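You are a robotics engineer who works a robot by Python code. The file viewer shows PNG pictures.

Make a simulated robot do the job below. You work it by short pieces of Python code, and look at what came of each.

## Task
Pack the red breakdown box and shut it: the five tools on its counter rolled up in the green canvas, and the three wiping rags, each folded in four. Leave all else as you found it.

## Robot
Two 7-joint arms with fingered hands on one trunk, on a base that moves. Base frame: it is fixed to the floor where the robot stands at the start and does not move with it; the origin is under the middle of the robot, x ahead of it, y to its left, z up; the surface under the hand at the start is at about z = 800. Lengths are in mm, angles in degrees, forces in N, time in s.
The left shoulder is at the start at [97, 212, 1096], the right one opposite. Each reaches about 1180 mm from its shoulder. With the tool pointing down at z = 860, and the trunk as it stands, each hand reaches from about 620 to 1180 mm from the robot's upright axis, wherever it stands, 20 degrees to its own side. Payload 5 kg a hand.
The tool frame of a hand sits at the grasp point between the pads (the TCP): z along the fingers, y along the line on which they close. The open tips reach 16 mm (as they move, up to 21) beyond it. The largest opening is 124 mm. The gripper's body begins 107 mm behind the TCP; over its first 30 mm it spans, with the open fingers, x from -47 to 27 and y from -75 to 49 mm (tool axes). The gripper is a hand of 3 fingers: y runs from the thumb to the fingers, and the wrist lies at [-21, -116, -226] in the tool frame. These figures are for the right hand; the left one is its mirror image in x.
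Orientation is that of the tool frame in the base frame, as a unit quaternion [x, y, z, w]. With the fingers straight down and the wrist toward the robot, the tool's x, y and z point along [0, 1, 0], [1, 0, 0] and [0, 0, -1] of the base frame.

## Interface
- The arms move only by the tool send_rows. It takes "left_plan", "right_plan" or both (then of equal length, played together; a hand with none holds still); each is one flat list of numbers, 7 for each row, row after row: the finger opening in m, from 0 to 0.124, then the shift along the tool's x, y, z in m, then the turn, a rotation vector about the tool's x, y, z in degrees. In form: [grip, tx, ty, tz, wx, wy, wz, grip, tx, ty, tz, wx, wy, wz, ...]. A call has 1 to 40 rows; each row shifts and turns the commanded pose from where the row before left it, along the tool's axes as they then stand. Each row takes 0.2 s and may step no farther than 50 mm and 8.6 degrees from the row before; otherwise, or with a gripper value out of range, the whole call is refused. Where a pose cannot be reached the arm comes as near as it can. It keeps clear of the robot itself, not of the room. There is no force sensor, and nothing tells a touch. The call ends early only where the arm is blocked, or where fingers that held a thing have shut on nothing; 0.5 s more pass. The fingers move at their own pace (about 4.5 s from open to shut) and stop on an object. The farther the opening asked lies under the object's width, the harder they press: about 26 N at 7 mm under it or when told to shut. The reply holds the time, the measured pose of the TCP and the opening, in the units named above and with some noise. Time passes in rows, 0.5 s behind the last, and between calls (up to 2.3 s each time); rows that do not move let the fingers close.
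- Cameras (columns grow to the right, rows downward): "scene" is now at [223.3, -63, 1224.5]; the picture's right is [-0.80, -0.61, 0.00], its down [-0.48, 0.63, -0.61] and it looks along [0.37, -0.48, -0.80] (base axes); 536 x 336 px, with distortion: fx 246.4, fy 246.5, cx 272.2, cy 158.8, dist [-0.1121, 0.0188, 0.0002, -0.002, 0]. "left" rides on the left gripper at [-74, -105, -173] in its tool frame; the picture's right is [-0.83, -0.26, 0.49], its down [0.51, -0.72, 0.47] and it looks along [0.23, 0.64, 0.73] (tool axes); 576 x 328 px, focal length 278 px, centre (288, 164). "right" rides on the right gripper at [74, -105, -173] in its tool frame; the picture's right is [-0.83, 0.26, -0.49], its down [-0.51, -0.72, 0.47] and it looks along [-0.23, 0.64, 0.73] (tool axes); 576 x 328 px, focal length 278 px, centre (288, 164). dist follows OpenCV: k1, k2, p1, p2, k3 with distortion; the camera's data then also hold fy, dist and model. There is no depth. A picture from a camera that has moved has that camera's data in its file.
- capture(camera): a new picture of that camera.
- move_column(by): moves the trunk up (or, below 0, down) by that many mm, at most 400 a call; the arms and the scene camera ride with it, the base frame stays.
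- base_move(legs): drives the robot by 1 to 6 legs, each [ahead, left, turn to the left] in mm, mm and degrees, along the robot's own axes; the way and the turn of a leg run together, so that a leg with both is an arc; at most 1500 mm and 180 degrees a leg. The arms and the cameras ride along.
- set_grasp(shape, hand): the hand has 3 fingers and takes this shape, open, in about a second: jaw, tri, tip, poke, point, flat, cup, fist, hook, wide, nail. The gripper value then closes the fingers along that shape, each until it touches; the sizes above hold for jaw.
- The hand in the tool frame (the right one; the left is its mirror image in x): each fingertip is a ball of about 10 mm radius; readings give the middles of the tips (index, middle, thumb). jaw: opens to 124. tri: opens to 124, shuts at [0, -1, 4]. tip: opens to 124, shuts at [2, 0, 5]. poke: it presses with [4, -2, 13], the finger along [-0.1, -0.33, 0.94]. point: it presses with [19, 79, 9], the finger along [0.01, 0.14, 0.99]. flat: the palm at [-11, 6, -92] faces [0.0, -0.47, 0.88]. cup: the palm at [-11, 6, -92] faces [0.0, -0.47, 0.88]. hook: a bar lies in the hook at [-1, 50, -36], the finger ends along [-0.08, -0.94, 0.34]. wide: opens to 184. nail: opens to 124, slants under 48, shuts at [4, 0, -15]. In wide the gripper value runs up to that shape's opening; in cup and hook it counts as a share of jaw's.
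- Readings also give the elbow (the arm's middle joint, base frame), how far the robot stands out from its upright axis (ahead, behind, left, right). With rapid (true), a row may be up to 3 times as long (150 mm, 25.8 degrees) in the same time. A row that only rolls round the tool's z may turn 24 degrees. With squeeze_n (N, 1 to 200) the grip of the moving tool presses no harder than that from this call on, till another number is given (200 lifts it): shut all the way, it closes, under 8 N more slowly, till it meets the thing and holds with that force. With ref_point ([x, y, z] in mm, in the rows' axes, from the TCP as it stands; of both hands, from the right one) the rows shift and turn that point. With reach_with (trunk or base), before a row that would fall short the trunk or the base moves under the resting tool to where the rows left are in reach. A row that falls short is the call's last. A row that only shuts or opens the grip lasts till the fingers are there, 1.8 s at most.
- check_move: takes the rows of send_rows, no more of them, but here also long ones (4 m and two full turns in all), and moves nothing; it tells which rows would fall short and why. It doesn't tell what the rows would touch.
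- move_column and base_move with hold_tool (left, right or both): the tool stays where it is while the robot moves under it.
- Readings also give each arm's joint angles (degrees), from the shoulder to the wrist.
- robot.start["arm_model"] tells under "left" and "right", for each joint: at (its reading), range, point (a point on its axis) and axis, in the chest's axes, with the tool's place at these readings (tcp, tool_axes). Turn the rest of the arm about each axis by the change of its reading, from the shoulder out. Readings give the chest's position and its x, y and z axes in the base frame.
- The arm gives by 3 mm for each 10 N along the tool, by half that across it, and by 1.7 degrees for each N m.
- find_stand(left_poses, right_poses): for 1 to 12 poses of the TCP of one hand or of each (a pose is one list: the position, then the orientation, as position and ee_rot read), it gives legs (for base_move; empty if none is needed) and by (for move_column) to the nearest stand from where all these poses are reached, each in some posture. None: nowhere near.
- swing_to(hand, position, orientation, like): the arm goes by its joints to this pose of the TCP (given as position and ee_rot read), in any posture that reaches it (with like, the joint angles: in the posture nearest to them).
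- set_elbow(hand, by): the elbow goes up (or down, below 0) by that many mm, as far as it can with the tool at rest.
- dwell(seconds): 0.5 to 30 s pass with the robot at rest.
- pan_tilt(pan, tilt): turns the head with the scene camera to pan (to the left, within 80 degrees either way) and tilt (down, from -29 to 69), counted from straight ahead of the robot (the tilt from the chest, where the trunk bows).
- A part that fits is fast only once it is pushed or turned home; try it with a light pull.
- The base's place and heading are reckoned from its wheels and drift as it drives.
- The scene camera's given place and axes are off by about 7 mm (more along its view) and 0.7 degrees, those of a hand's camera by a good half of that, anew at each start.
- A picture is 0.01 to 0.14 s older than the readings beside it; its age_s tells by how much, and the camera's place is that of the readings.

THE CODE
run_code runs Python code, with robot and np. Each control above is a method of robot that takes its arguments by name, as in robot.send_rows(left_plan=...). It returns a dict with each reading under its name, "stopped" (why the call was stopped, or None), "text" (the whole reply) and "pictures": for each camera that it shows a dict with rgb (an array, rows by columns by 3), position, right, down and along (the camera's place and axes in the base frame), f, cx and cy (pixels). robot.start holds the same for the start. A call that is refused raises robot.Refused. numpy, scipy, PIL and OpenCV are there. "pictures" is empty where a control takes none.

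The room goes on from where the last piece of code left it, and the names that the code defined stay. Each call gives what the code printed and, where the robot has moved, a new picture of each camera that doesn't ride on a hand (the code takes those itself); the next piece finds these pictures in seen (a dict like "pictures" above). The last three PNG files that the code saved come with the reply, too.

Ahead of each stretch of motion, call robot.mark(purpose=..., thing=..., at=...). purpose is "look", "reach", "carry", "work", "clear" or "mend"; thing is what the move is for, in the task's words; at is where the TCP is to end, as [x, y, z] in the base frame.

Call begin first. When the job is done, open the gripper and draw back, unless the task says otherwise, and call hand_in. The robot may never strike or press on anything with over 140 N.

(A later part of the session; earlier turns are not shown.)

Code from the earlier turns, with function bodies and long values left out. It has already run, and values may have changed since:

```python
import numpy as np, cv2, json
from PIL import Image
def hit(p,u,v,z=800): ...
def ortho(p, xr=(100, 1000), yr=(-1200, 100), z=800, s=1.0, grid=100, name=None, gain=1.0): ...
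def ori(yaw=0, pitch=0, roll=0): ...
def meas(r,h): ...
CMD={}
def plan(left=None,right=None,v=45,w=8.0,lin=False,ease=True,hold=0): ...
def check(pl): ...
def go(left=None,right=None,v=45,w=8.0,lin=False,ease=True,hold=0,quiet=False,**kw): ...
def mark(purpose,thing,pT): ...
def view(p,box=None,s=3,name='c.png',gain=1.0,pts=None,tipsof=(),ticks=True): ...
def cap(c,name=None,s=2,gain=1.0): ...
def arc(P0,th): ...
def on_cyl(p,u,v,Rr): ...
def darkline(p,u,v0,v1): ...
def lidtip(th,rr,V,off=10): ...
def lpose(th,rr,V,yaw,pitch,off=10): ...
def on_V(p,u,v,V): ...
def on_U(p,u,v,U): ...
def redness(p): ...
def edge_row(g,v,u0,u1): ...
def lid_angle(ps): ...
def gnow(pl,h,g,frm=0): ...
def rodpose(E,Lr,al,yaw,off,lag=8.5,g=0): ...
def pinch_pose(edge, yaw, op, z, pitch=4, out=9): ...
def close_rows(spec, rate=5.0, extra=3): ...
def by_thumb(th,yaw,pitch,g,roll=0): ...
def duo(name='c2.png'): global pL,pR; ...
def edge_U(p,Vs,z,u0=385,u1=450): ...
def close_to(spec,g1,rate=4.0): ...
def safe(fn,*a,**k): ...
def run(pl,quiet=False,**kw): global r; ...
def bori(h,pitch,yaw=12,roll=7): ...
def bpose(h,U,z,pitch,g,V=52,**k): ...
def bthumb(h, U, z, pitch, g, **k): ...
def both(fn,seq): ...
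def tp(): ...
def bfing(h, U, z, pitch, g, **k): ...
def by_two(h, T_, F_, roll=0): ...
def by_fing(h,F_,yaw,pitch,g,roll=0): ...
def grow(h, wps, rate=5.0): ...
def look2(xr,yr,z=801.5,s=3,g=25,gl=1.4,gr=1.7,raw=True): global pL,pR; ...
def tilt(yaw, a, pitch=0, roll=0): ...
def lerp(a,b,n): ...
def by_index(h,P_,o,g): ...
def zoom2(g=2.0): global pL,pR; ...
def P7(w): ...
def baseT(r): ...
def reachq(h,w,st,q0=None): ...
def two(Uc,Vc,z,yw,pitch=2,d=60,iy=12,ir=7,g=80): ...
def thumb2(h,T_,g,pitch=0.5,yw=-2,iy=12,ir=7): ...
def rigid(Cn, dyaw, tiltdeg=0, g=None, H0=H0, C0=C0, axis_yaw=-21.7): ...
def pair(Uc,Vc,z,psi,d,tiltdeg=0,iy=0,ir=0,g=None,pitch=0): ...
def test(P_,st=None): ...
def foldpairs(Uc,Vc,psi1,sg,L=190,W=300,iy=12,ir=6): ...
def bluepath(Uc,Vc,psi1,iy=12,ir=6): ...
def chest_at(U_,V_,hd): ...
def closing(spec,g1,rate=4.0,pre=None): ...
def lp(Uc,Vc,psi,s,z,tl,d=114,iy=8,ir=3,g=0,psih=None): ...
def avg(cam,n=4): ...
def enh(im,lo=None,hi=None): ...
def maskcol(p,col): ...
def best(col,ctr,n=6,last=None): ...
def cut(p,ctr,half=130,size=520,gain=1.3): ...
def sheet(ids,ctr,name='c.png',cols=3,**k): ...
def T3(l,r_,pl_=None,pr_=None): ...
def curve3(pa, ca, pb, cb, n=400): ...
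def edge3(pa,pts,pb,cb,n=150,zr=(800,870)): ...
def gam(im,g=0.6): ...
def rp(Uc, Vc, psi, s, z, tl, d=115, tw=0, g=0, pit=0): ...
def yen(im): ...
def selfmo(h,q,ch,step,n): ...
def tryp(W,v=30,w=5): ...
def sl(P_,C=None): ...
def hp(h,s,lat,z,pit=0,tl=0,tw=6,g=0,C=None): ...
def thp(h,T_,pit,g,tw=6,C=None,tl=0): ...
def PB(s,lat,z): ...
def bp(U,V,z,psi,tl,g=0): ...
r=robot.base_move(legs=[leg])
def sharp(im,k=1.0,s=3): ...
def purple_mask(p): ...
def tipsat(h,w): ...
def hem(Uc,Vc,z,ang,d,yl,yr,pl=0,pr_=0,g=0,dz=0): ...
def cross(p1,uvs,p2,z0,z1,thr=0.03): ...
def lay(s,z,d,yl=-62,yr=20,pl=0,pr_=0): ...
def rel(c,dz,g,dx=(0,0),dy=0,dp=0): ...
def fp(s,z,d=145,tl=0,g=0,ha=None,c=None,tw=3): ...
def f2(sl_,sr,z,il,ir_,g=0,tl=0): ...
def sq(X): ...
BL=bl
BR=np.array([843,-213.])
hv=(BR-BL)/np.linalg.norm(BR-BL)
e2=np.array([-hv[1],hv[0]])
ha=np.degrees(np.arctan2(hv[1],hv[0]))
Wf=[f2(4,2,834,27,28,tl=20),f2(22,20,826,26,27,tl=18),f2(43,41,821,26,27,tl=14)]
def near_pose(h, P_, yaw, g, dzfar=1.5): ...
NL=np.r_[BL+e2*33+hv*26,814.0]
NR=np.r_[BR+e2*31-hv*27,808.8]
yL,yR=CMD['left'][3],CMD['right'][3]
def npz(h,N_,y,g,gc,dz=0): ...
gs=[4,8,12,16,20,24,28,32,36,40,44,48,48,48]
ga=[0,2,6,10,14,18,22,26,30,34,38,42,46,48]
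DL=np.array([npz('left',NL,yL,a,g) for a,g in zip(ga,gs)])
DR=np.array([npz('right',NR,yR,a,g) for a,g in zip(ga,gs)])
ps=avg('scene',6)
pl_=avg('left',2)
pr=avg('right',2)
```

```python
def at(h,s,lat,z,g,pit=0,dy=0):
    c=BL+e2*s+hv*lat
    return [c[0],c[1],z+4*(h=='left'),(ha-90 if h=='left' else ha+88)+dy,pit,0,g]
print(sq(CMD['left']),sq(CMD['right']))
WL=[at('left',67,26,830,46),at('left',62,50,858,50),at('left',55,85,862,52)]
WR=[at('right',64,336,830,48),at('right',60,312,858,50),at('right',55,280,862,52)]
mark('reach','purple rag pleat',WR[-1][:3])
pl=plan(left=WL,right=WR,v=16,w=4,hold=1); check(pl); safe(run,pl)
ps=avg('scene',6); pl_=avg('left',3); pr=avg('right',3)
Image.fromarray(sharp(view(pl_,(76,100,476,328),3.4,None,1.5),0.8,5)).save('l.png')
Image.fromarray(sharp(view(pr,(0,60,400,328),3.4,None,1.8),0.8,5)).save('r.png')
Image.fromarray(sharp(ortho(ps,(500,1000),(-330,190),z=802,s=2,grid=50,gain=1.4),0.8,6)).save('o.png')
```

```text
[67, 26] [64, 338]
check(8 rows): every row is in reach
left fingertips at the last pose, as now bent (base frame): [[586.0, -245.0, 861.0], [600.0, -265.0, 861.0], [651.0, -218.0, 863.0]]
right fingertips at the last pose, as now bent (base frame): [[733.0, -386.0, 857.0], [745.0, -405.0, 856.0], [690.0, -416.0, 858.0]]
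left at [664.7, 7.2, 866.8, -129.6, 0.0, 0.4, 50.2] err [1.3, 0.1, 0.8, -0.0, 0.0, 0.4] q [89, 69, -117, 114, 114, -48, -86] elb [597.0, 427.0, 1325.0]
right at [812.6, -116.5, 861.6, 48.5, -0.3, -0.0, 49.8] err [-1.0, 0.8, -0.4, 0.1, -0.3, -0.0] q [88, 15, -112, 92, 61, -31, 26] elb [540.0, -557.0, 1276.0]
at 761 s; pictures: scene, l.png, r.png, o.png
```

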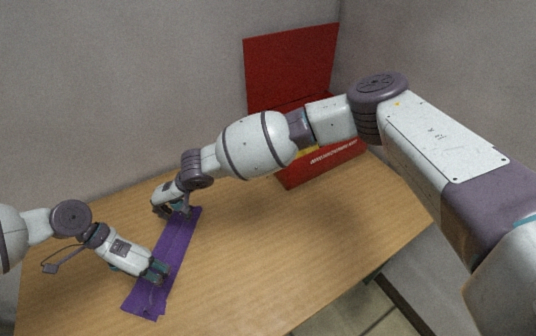

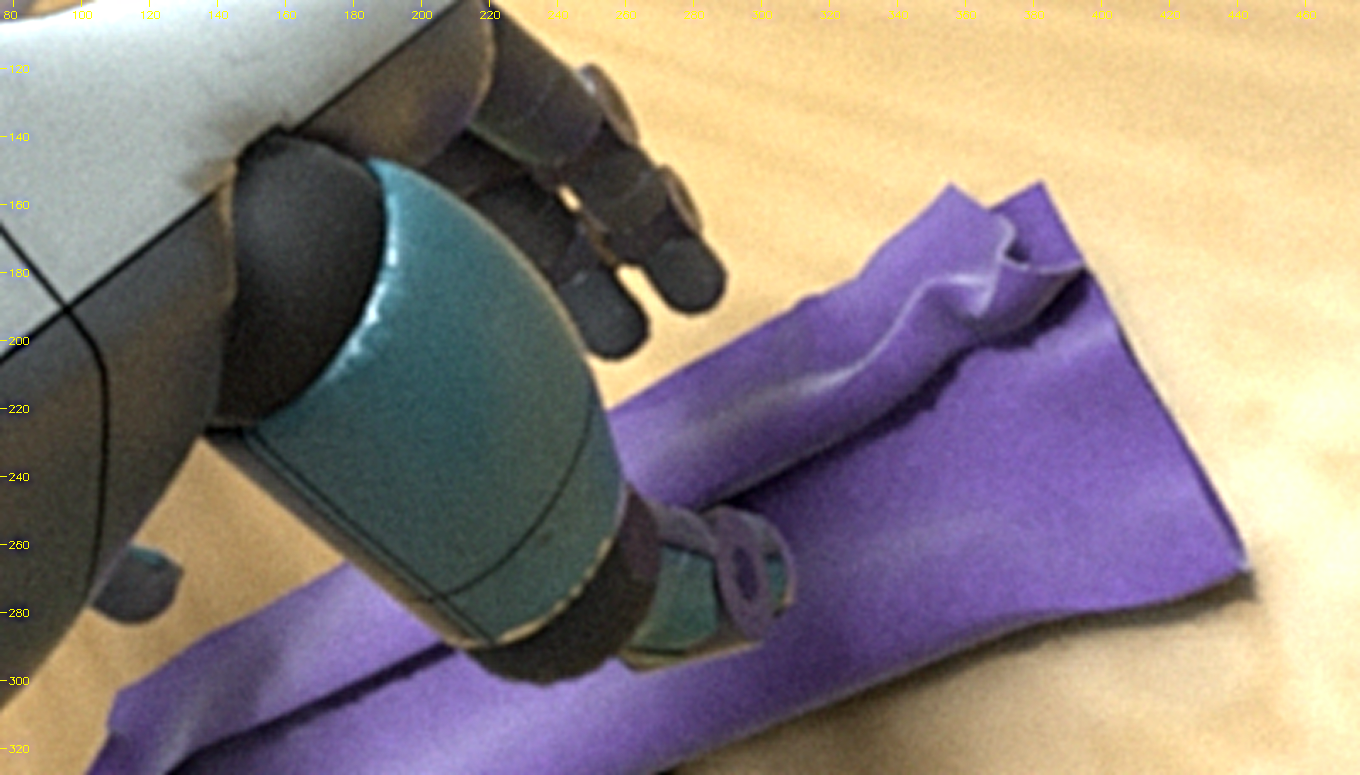

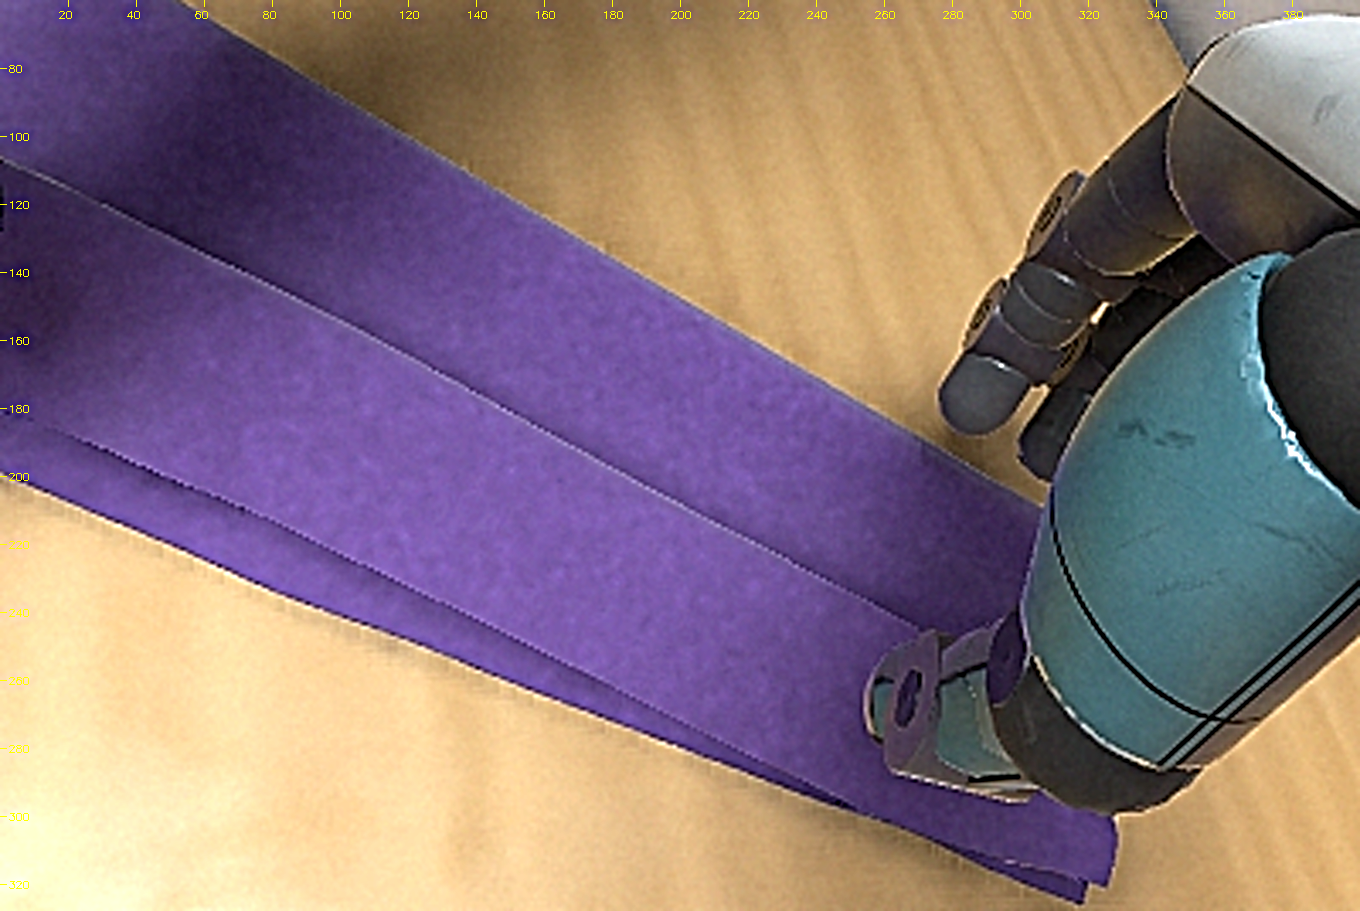

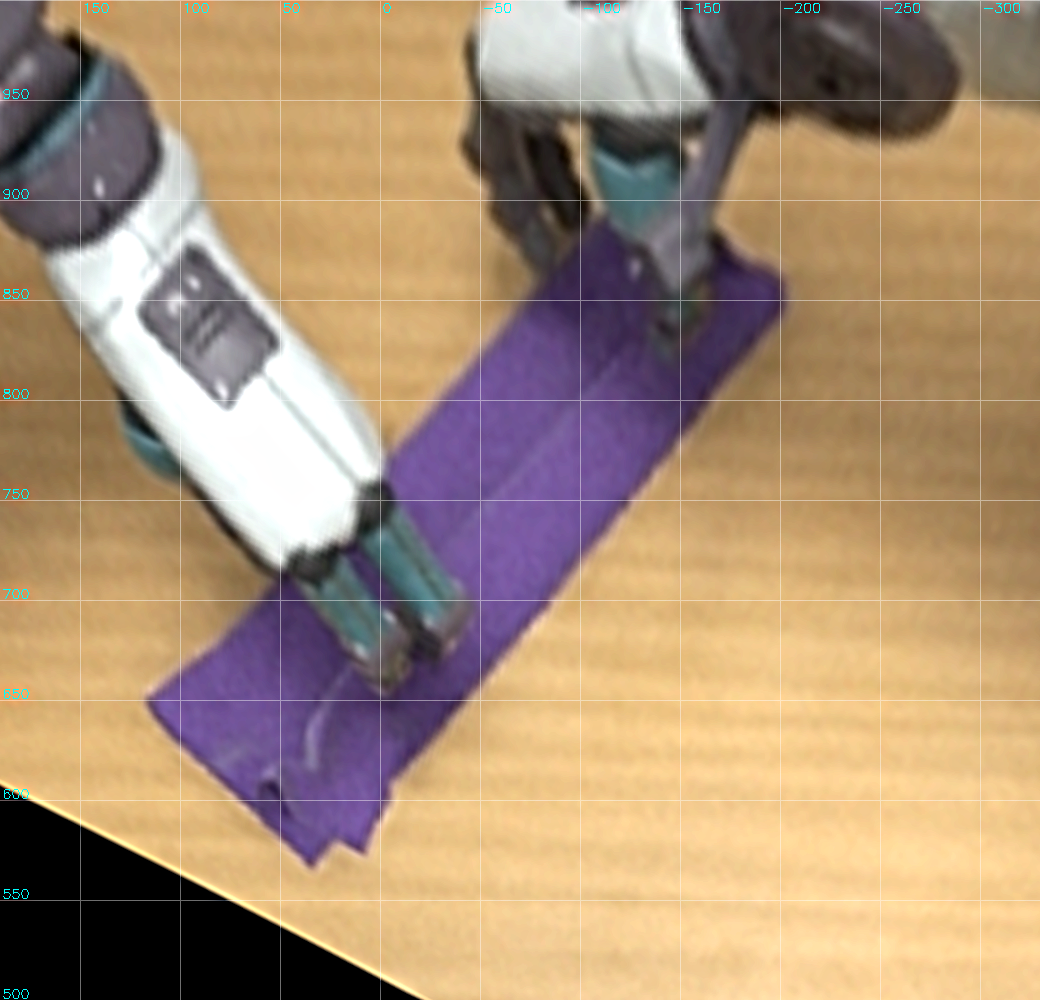

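```python
print('R bottom',[sq(hit(pr,u,v,802)) for u,v in [(5,200),(100,236),(180,269),(250,298),(318,325)]])
print('R top hem',[sq(hit(pr,u,v,805)) for u,v in [(20,188),(100,224),(180,263),(245,295),(325,320)]])
print('R crest',[sq(hit(pr,u,v,812)) for u,v in [(5,108),(100,154),(180,197),(260,239)]])
print('R fold',[sq(hit(pr,u,v,807)) for u,v in [(55,62),(140,112),(220,160),(300,205)]])
print('L bottom',[sq(hit(pl_,u,v,806)) for u,v in [(383,153),(312,188),(280,207),(257,221),(175,268),(112,303)]], 'TL',sq(hit(pl_,356,154,808)))
print('L crest',[sq(hit(pl_,u,v,816)) for u,v in [(392,180),(350,209),(310,234),(285,247),(205,289),(130,322)]])
print('L fold',[sq(hit(pl_,u,v,811)) for u,v in [(443,266),(385,282),(330,303),(275,325)]])
```

```text
R bottom [[6, 114], [8, 172], [8, 232], [7, 292], [8, 359]]
R top hem [[15, 116], [14, 168], [11, 229], [7, 286], [13, 364]]
R crest [[57, 75], [57, 140], [54, 206], [52, 281]]
R fold [[115, 66], [112, 139], [108, 220], [106, 313]]
L bottom [[10, -8], [5, 68], [5, 107], [6, 138], [6, 258], [4, 367]] TL [-3, 13]
L crest [[44, -1], [50, 41], [53, 83], [52, 110], [52, 206], [45, 315]]
L fold [[117, 2], [111, 42], [109, 88], [107, 140]]
at 761 s; pictures: none, as the robot has not moved
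```

```python
NL=np.r_[BL+e2*20+hv*85,813.2]; NR=np.r_[BL+e2*16.5+hv*280,809.2]
mark('work','purple rag, smoothing',near_pose('right',NR,yR,40)[:3])
safe(go,left=[npz('left',NL,yL,38,38,16),npz('left',NL,yL,38,38)],right=[npz('right',NR,yR,40,40,16),npz('right',NR,yR,40,40)],v=[12,5],w=5,hold=1); tp()
pr=cap('right'); a=view(pr,(126,100,376,328),3,None,1.8)
N=8; g1=np.linspace(0,26,N-1)[1:]; gcs=list(g1)+[26,26]; gas=[0]+list(g1)+[26]
DL=np.array([npz('left',NL,yL,38+x,38+y) for x,y in zip(gas,gcs)]); DR=np.array([npz('right',NR,yR,40+x,40+y) for x,y in zip(gas,gcs)])
safe(run,{'left':DL,'right':DR}); tp()
ps=avg('scene',6); pl_=avg('left',2); pr=avg('right',2)
Image.fromarray(np.hstack([a,view(pr,(126,100,376,328),3,None,1.8)])).save('h.png')
Image.fromarray(sharp(view(pl_,(76,100,476,328),3.4,None,1.5),0.8,5)).save('l.png')
Image.fromarray(sharp(ortho(ps,(500,1000),(-330,190),z=802,s=2,grid=50,gain=1.4),0.8,6)).save('o.png')
```

```text
left at [660.1, 1.7, 820.6, -129.6, -0.2, 0.3, 38.0] err [0.8, -0.5, 2.3, -0.0, 0.3, 0.3] q [84, 66, -117, 111, 114, -44, -88] elb [610.0, 409.0, 1304.0]
right at [807.4, -124.4, 816.7, 48.4, 1.8, -0.1, 38.9] err [-1.1, 0.6, 2.5, -0.0, -0.6, -0.1] q [83, 16, -113, 90, 55, -27, 28] elb [529.0, -560.0, 1241.0]
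[[636.0, -16.0, 816.0], [654.0, -30.0, 816.0], [679.0, 24.0, 817.0]] [[820.0, -97.0, 813.0], [838.0, -111.0, 813.0], [788.0, -146.0, 812.0]] 38.0 38.9
left at [668.7, 11.3, 819.3, -129.6, -0.3, 0.3, 46.5] err [1.1, -1.0, 1.0, -0.0, 0.0, 0.3] q [85, 66, -118, 110, 115, -45, -90] elb [608.0, 412.0, 1307.0]
right at [816.3, -115.0, 814.1, 48.5, 1.5, -0.2, 50.2] err [-0.8, 0.2, -0.1, 0.1, -0.2, -0.2] q [84, 14, -113, 88, 57, -27, 27] elb [536.0, -548.0, 1241.0]
[[644.0, -7.0, 817.0], [660.0, -25.0, 816.0], [679.0, 27.0, 819.0]] [[831.0, -86.0, 811.0], [852.0, -98.0, 811.0], [798.0, -135.0, 812.0]] 46.5 50.2
at 766 s; pictures: scene, h.png, l.png, o.png
```

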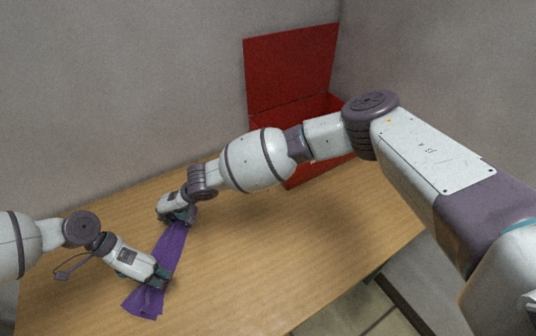

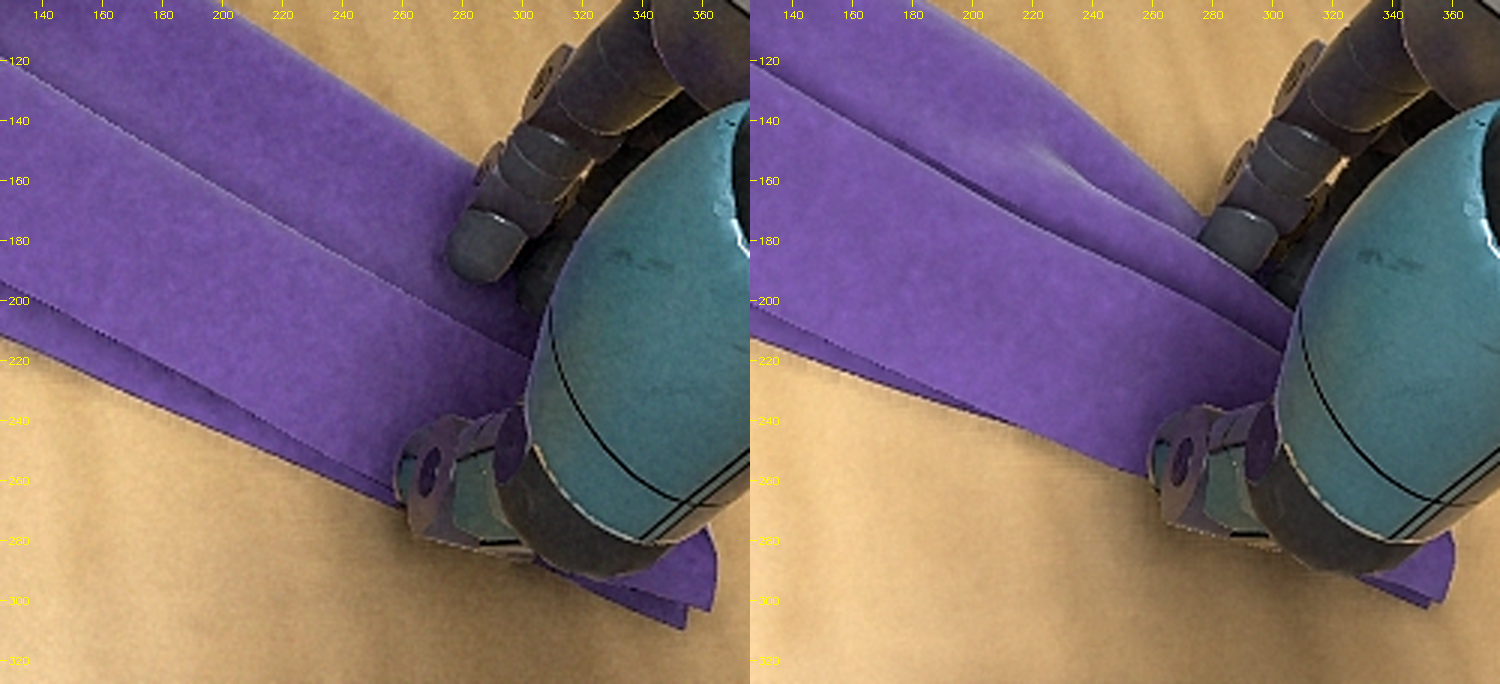

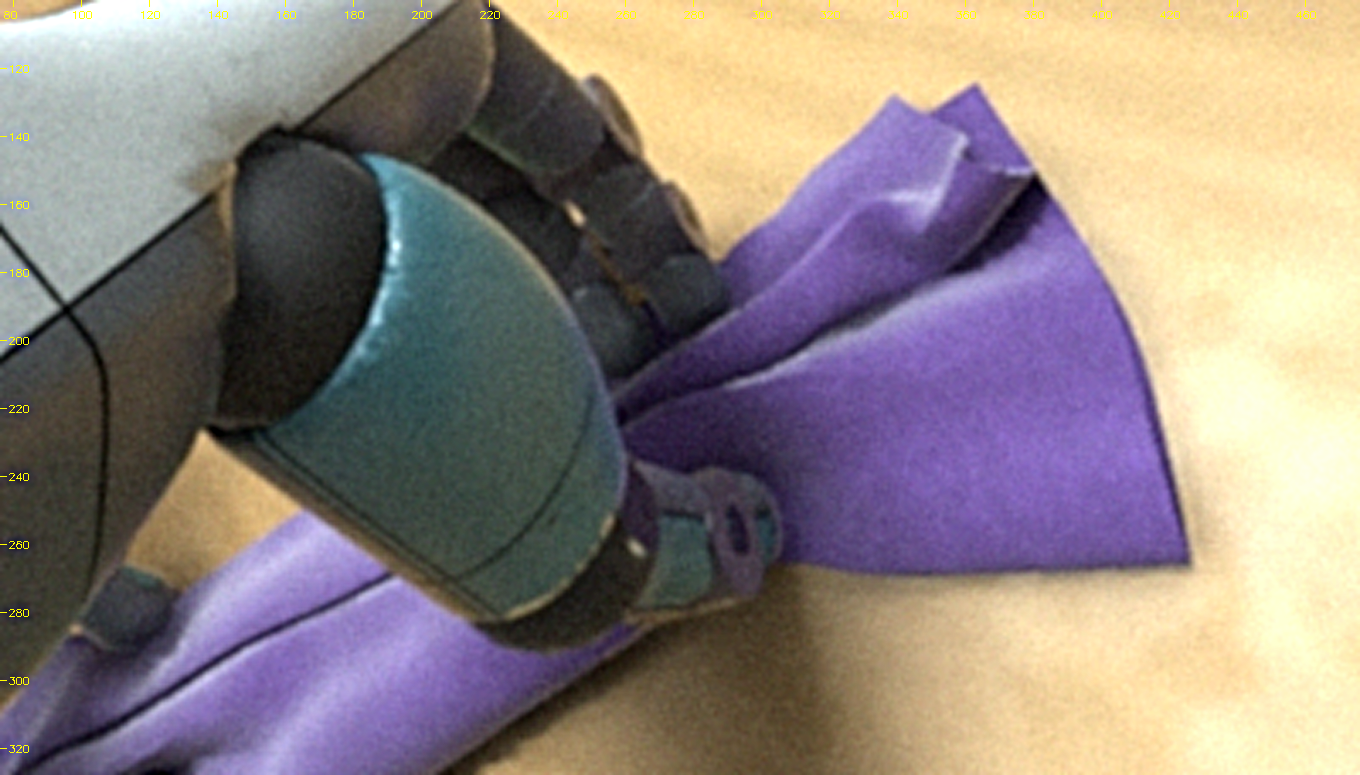

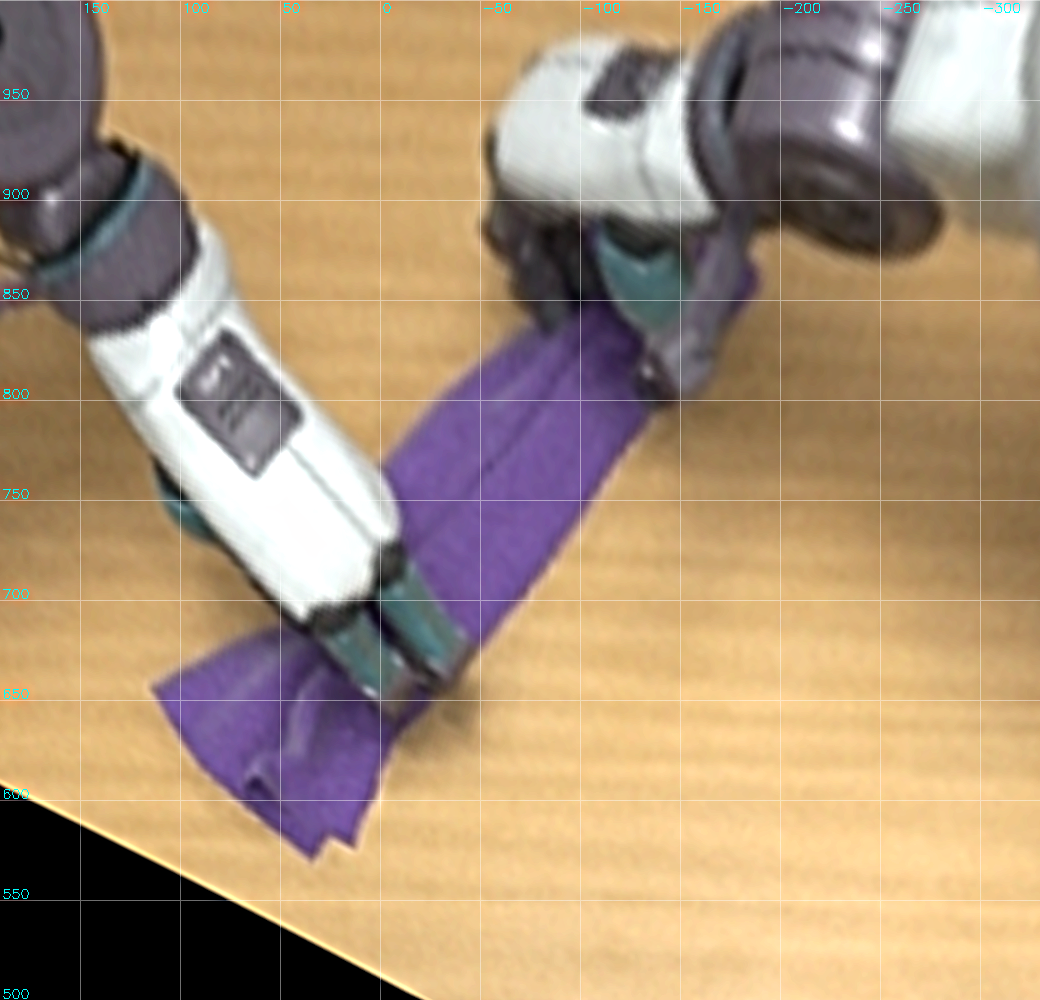

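```python
def up(h,dz,g=None,ds=0): w_=CMD[h].copy(); w_[2]+=dz; w_[:2]+=e2*ds; w_[6]=w_[6] if g is None else g; return w_
mark('clear','purple rag',up('right',55)[:3])
safe(go,left=[up('left',15),up('left',58,56)],right=[up('right',15),up('right',55,56)],v=[8,16],w=4,hold=1); tp()
ps=avg('scene',6); pl_=avg('left',3); pr=avg('right',3)
Image.fromarray(sharp(view(pl_,(76,100,476,328),3.4,None,1.5),0.8,5)).save('l.png')
Image.fromarray(sharp(view(pr,(0,60,400,328),3.4,None,1.8),0.8,5)).save('r.png')
Image.fromarray(sharp(ortho(ps,(500,1000),(-330,190),z=802,s=2,grid=50,gain=1.4),0.8,6)).save('o.png')
print(DL[:,6],DR[:,6])
```

```text
left at [668.4, 12.3, 877.1, -129.6, -0.4, 0.3, 53.5] err [0.8, 0.1, 0.8, -0.0, -0.1, 0.3] q [89, 70, -116, 115, 114, -49, -86] elb [591.0, 432.0, 1328.0]
right at [816.7, -114.5, 869.2, 48.5, 1.6, -0.2, 54.1] err [-0.5, 0.8, -0.0, 0.1, -0.1, -0.2] q [88, 16, -112, 93, 59, -30, 28] elb [540.0, -561.0, 1278.0]
[[638.0, -12.0, 872.0], [657.0, -27.0, 872.0], [693.0, 42.0, 873.0]] [[836.0, -81.0, 865.0], [854.0, -97.0, 865.0], [790.0, -144.0, 864.0]] 53.5 54.1
[42.33333333 46.66666667 51.         55.33333333 59.66666667 64.         64.         64.        ] [44.33333333 48.66666667 53.         57.33333333 61.66666667 66.         66.         66.        ]
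at 768 s; pictures: scene, l.png, r.png, o.png
```

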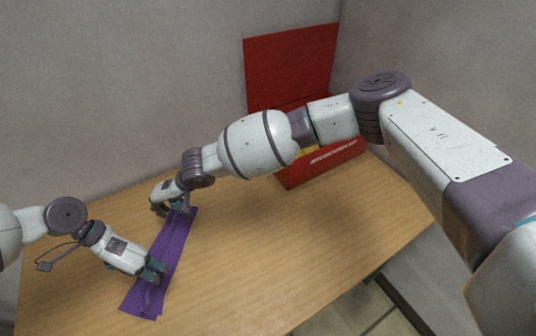

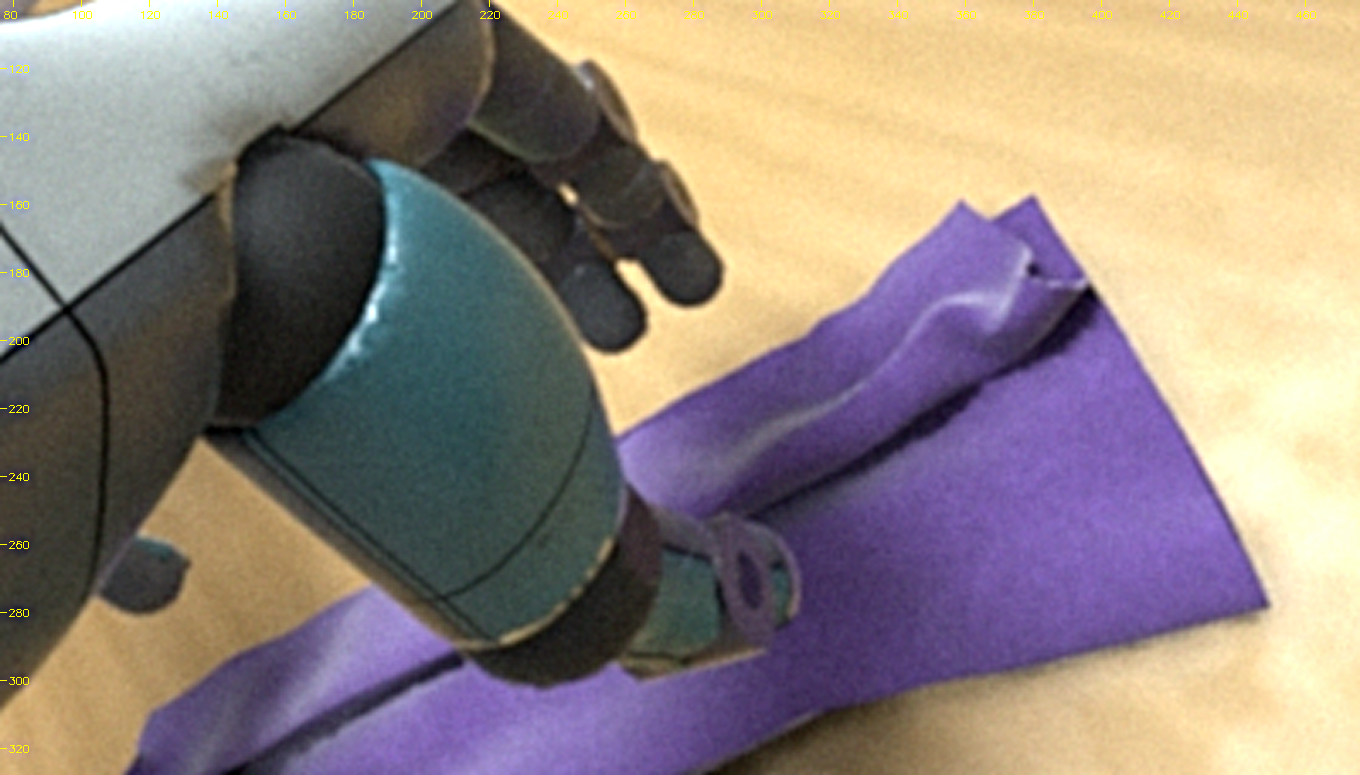

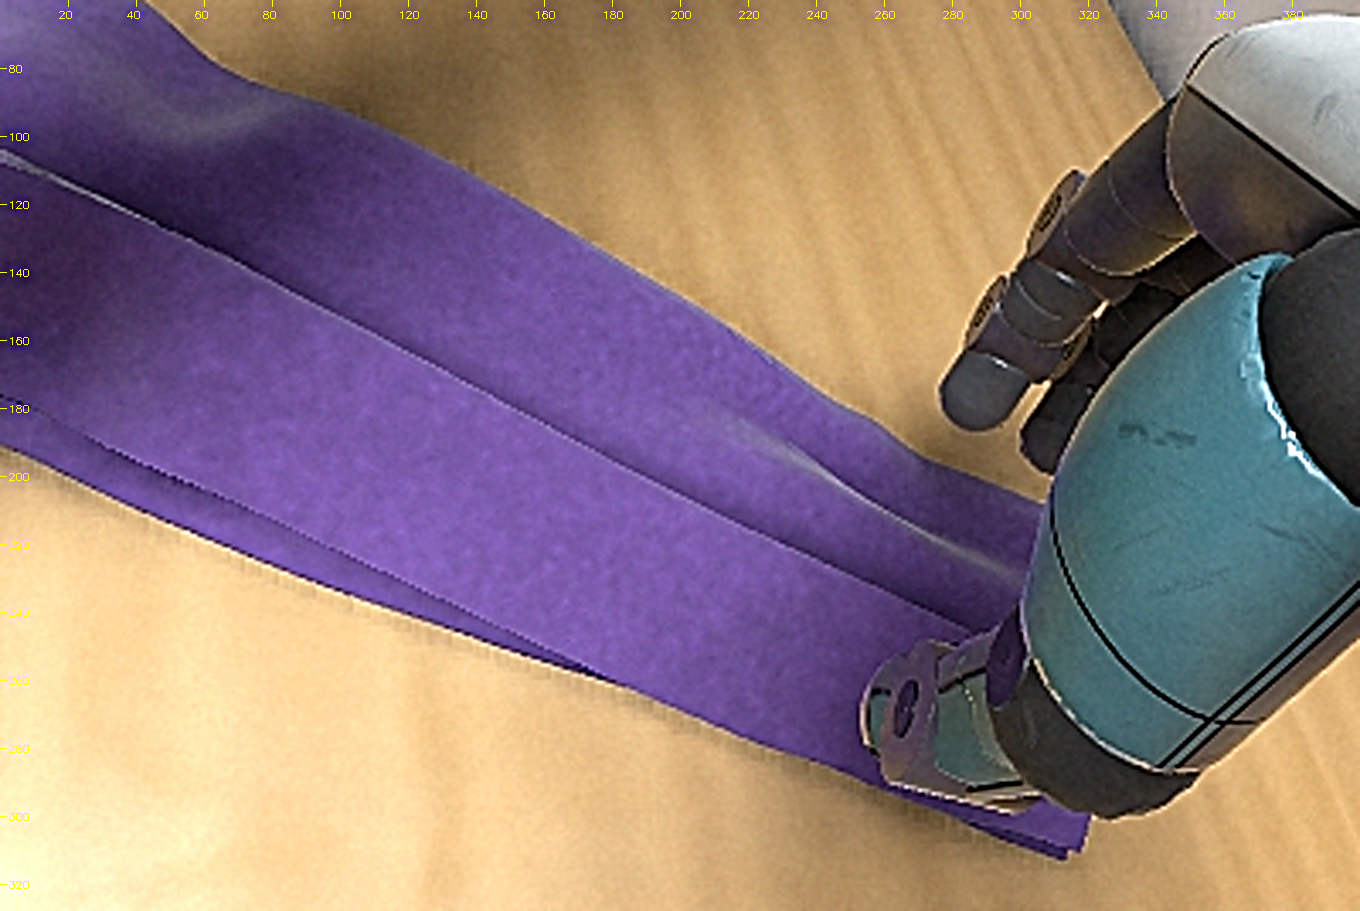

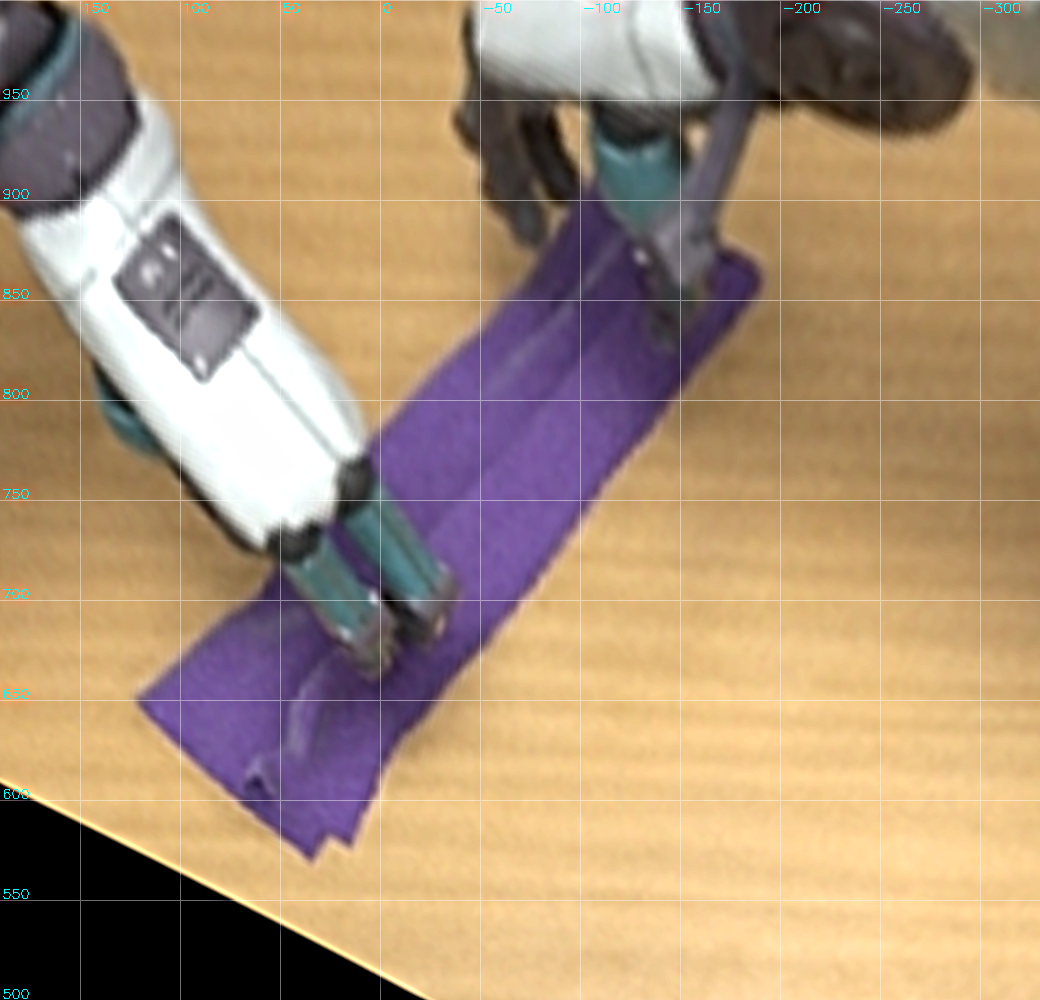

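```python
print('R bottom',[sq(hit(pr,u,v,802)) for u,v in [(5,193),(100,234),(180,260),(250,288),(313,312)]])
print('R top hem',[sq(hit(pr,u,v,805)) for u,v in [(10,180),(100,220),(170,254),(250,288),(318,310)]])
print('R crest',[sq(hit(pr,u,v,812)) for u,v in [(5,107),(100,154),(180,197),(280,244)]])
print('R fold',[sq(hit(pr,u,v,807)) for u,v in [(45,62),(140,112),(220,162),(300,205)]])
print('L bottom',[sq(hit(pl_,u,v,806)) for u,v in [(380,158),(315,197),(280,217),(257,229),(180,275),(120,309)]], 'TL',sq(hit(pl_,359,159,808)))
print('L crest',[sq(hit(pl_,u,v,816)) for u,v in [(394,185),(350,218),(310,240),(285,253),(205,294),(140,325)]])
print('L fold',[sq(hit(pl_,u,v,811)) for u,v in [(449,277),(385,294),(330,305),(285,325)]])
def pins(s1,l1,s2,l2,z,g=96,roll=8):
    T1=BL+e2*s1+hv*l1; M2=BL+e2*s2+hv*l2
    from scipy.optimize import least_squares
    def f(x):
        w_=[x[0],x[1],x[2],x[3],x[4],roll,x[5]]; t=tipsat('right',w_)
        return np.r_[t[2]-[*T1,z],t[1]-[*M2,z]]
    x=least_squares(f,[*(T1+M2)/2,z+5,ha+8,0,g]).x
    return np.array([x[0],x[1],x[2],x[3],x[4],roll,x[5]])
def lthumb(s,lat,z,pit=24,g=10): return np.array(by_thumb([*(BL+e2*s+hv*lat),z],ha-90,pit,g))
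PR=pins(24,228,26,338,809); print(PR.round(1),tipsat('right',PR).round(0))
print(test(dict(left=lthumb(84,283,815.5),right=PR)))
PR2=pins(22,35,28,145,809); print(test(dict(left=lthumb(84,88,815.5),right=PR2)))
```

```text
R bottom [[17, 111], [16, 173], [21, 231], [22, 294], [24, 358]]
R top hem [[25, 108], [24, 168], [21, 222], [21, 292], [27, 361]]
R crest [[67, 73], [67, 140], [64, 207], [65, 306]]
R fold [[123, 58], [125, 138], [118, 223], [119, 319]]
L bottom [[14, -5], [17, 70], [17, 114], [16, 145], [18, 259], [19, 363]] TL [4, 13]
L crest [[51, -1], [59, 46], [60, 88], [60, 115], [59, 215], [55, 311]]
L fold [[130, 1], [124, 47], [115, 92], [115, 136]]
[ 800.2 -135.8  814.4  -30.1    1.7    8.    89.6] [[ 852. -155.  812.]
 [ 840. -177.  809.]
 [ 754. -108.  809.]]
  l J4 68 J6 -77 J7 -108 e0,0 elbV 282  r J4 97 J6 -84 J7 108 e0,0 elbV -516
  l J4 94 J6 -66 J7 -113 e0,0 elbV 428  r J4 107 J6 -100 J7 117 e0,0 elbV -441
at 768 s; pictures: none, as the robot has not moved
```

```python
PR=pins(27,224,31,332,809)
def dzp(w_,dz): w_=np.array(w_,float).copy(); w_[2]+=dz; return w_
WL=[lthumb(125,170,872,12,35),lthumb(100,268,850,24,10),lthumb(88,278,832)]
WR=[[806,-128,868,10,2,4,72],dzp(PR,35),dzp(PR,16)]
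pl=plan(left=WL+[lthumb(86,278,815.5),lthumb(146,278,815.5)],right=WR+[PR,PR],v=24,w=7); check(pl)
def bodypts(h,w_):
    s=1 if h=='right' else -1; R_=ori(*w_[3:6]); g=w_[6]
    P_=[[8.6*s,g/2+9.7,4.8,11],[-16*s,g/2+9.7,4.8,11],[0,-g/2-9.5,3.8,11],[8.6*s,g/2+22,-20,13],[-16*s,g/2+22,-20,13],[8.6*s,g*0.35+35,-55,14],[-16*s,g*0.35+35,-55,14],[8*s,33,-112,18],[-20*s,33,-112,18],[0,-g/2-28,-15,14],[0,-g*0.35-50,-50,17],[-5*s,-55,-105,22],[-10*s,-10,-140,34],[-15*s,-60,-180,36],[-21*s,-116,-226,48],[74*s,-105,-173,22],[35*s,-110,-200,14]]
    P_=np.array(P_); return np.array(w_[:3])+P_[:,:3]@R_.T,P_[:,3]
def gap(wl,wr):
    a,ra=bodypts('left',wl); b,rb=bodypts('right',wr); D=np.linalg.norm(a[:,None]-b[None],axis=2)-ra[:,None]-rb[None]
    i,j=np.unravel_index(D.argmin(),D.shape); return round(float(D.min())),int(i),int(j)
print([gap(a,b) for a,b in zip(pl['left'],pl['right'])])
```

```text
check(17 rows): every row is in reach
left fingertips at the last pose, as now bent (base frame): [[749.0, -375.0, 837.0], [761.0, -396.0, 837.0], [815.0, -348.0, 807.0]]
right fingertips at the last pose, as now bent (base frame): [[727.0, -433.0, 811.0], [710.0, -449.0, 807.0], [672.0, -380.0, 808.0]]
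[(88, 8, 15), (78, 8, 15), (71, 8, 15), (67, 8, 15), (65, 8, 15), (63, 7, 15), (60, 4, 10), (55, 1, 2), (49, 1, 2), (48, 0, 2), (42, 6, 7), (31, 1, 0), (17, 1, 0), (15, 1, 0), (24, 1, 0), (41, 1, 0), (52, 1, 0)]
at 768 s; pictures: scene
```

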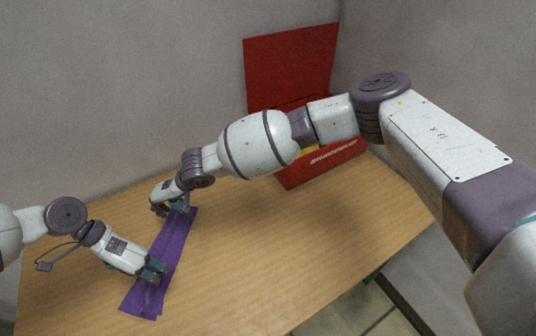

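```python
WL=[lthumb(125,168,872,12,35),lthumb(100,262,850,24,10),lthumb(88,272,834)]
mark('reach','purple rag pleat',PR[:3])
safe(go,left=WL,right=WR,v=24,w=7,hold=2); tp()
pl_=avg('left',2); pr=avg('right',2)
PT=np.vstack([tipsat('right',PR)[1:]-[0,0,6],[*(BL+e2*86+hv*272),804]])
Image.fromarray(sharp(view(pr,(100,60,420,328),3.6,None,1.8,pts=PT),0.8,5)).save('r.png')
Image.fromarray(sharp(view(pl_,(150,100,450,328),3.6,None,1.6,pts=PT+[0,0,4]),0.8,5)).save('l.png')
```

```text
left at [822.2, -95.3, 844.6, -129.5, 24.0, 0.3, 9.6] err [1.2, 0.5, 1.2, 0.1, -0.0, 0.3] q [70, 48, -92, 72, 144, -72, -112] elb [664.0, 298.0, 1210.0]
right at [798.2, -128.8, 829.7, -28.8, 1.5, 7.8, 89.8] err [-0.6, 0.6, -0.7, 0.1, -0.3, -0.2] q [64, 13, -93, 98, 16, -85, 104] elb [484.0, -514.0, 1107.0]
[[807.0, -102.0, 846.0], [824.0, -116.0, 846.0], [830.0, -85.0, 836.0]] [[849.0, -146.0, 827.0], [838.0, -168.0, 824.0], [750.0, -101.0, 823.0]] 9.6 89.8
at 772 s; pictures: scene, r.png, l.png
```

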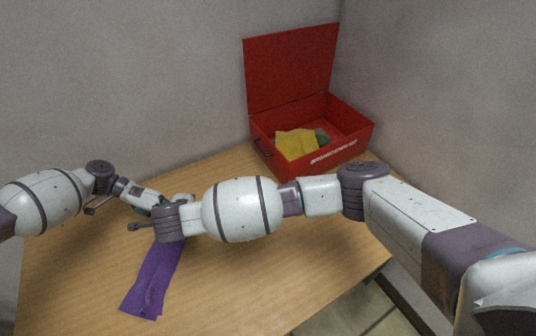

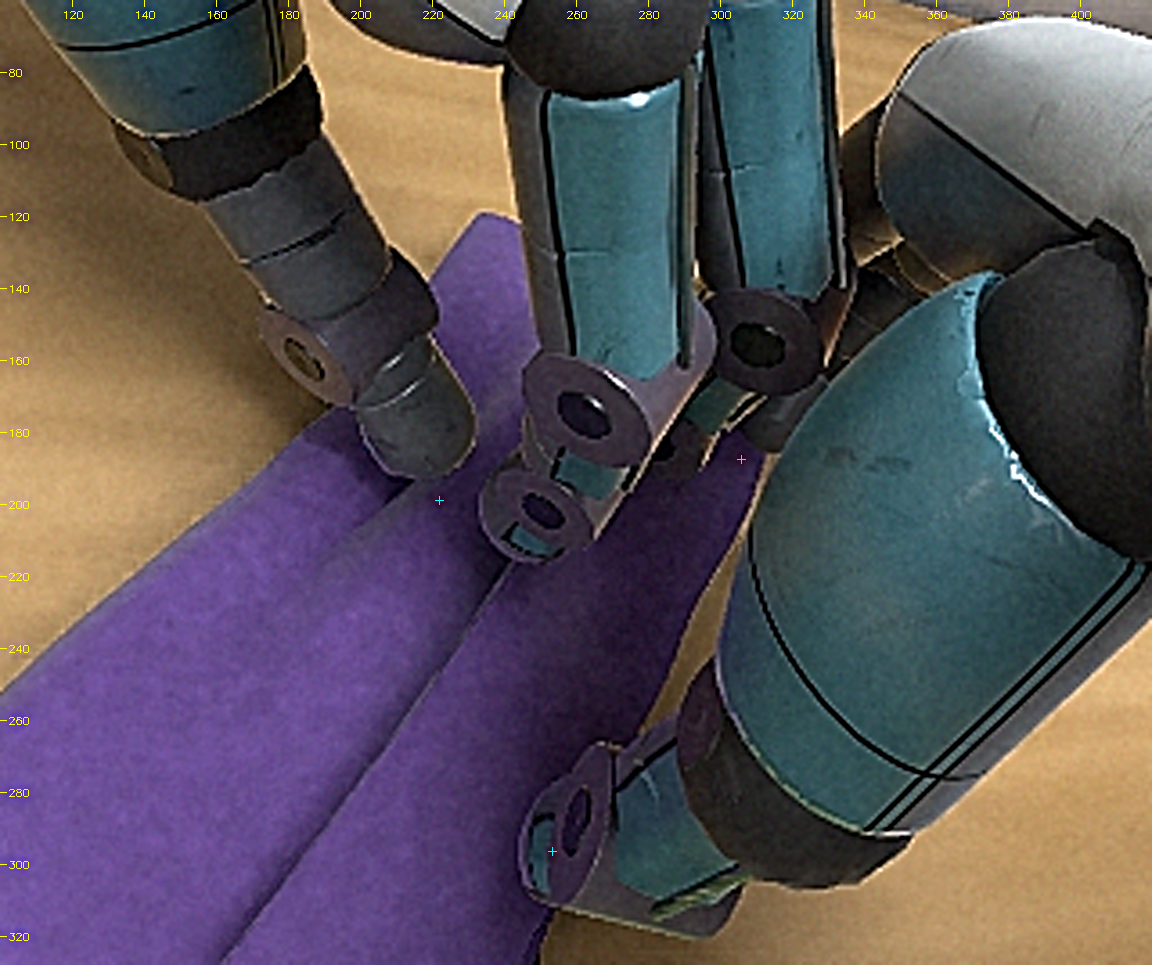

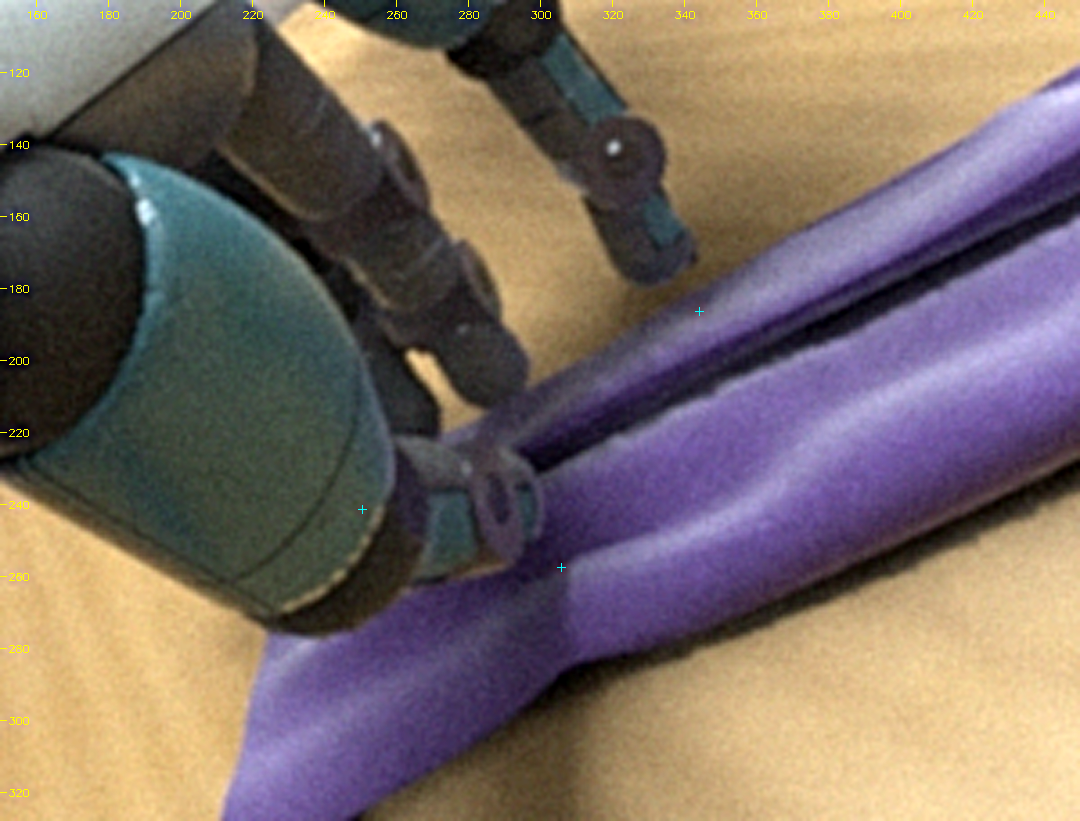

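```python
PR=pins(27.5,224,31.5,332,808.3)
mark('work','purple rag, smoothing',lthumb(140,272,815)[:3])
safe(go,left=[lthumb(85,272,814.8)],right=[PR],v=6,w=5,hold=1); tp()
eL=meas(r,'left')[2]-CMD['left'][2]; eR=meas(r,'right')[2]-CMD['right'][2]
if eR>2 and eL>1.2:
    safe(go,left=[lthumb(120,272,814.8)],v=6,w=5,hold=1); tp()
pl_=avg('left',2); pr=avg('right',2)
Image.fromarray(sharp(view(pr,(40,60,360,328),3.6,None,1.8),0.8,5)).save('r.png')
Image.fromarray(sharp(view(pl_,(150,50,576,328),3,None,1.6),0.8,5)).save('l.png')
```

```text
left at [819.5, -97.3, 825.7, -129.5, 24.0, 0.3, 9.2] err [0.5, 0.7, 1.5, 0.1, -0.0, 0.3] q [68, 47, -91, 70, 144, -72, -113] elb [663.0, 290.0, 1199.0]
right at [797.9, -127.1, 816.3, -28.8, 1.2, 7.7, 81.5] err [-1.3, 2.0, 2.6, 0.1, -0.5, -0.3] q [64, 12, -94, 96, 16, -84, 105] elb [482.0, -511.0, 1104.0]
[[804.0, -104.0, 827.0], [821.0, -118.0, 827.0], [827.0, -87.0, 817.0]] [[846.0, -142.0, 814.0], [835.0, -165.0, 810.0], [755.0, -103.0, 811.0]] 9.2 81.5
left at [842.2, -70.7, 825.9, -129.6, 24.0, 0.3, 9.2] err [0.8, 0.4, 1.7, 0.0, 0.0, 0.3] q [69, 47, -91, 65, 144, -76, -116] elb [665.0, 287.0, 1201.0]
[[827.0, -77.0, 827.0], [844.0, -92.0, 827.0], [850.0, -61.0, 816.0]] [[846.0, -143.0, 814.0], [833.0, -163.0, 810.0], [755.0, -102.0, 811.0]] 9.2 78.5
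at 776 s; pictures: scene, r.png, l.png
```

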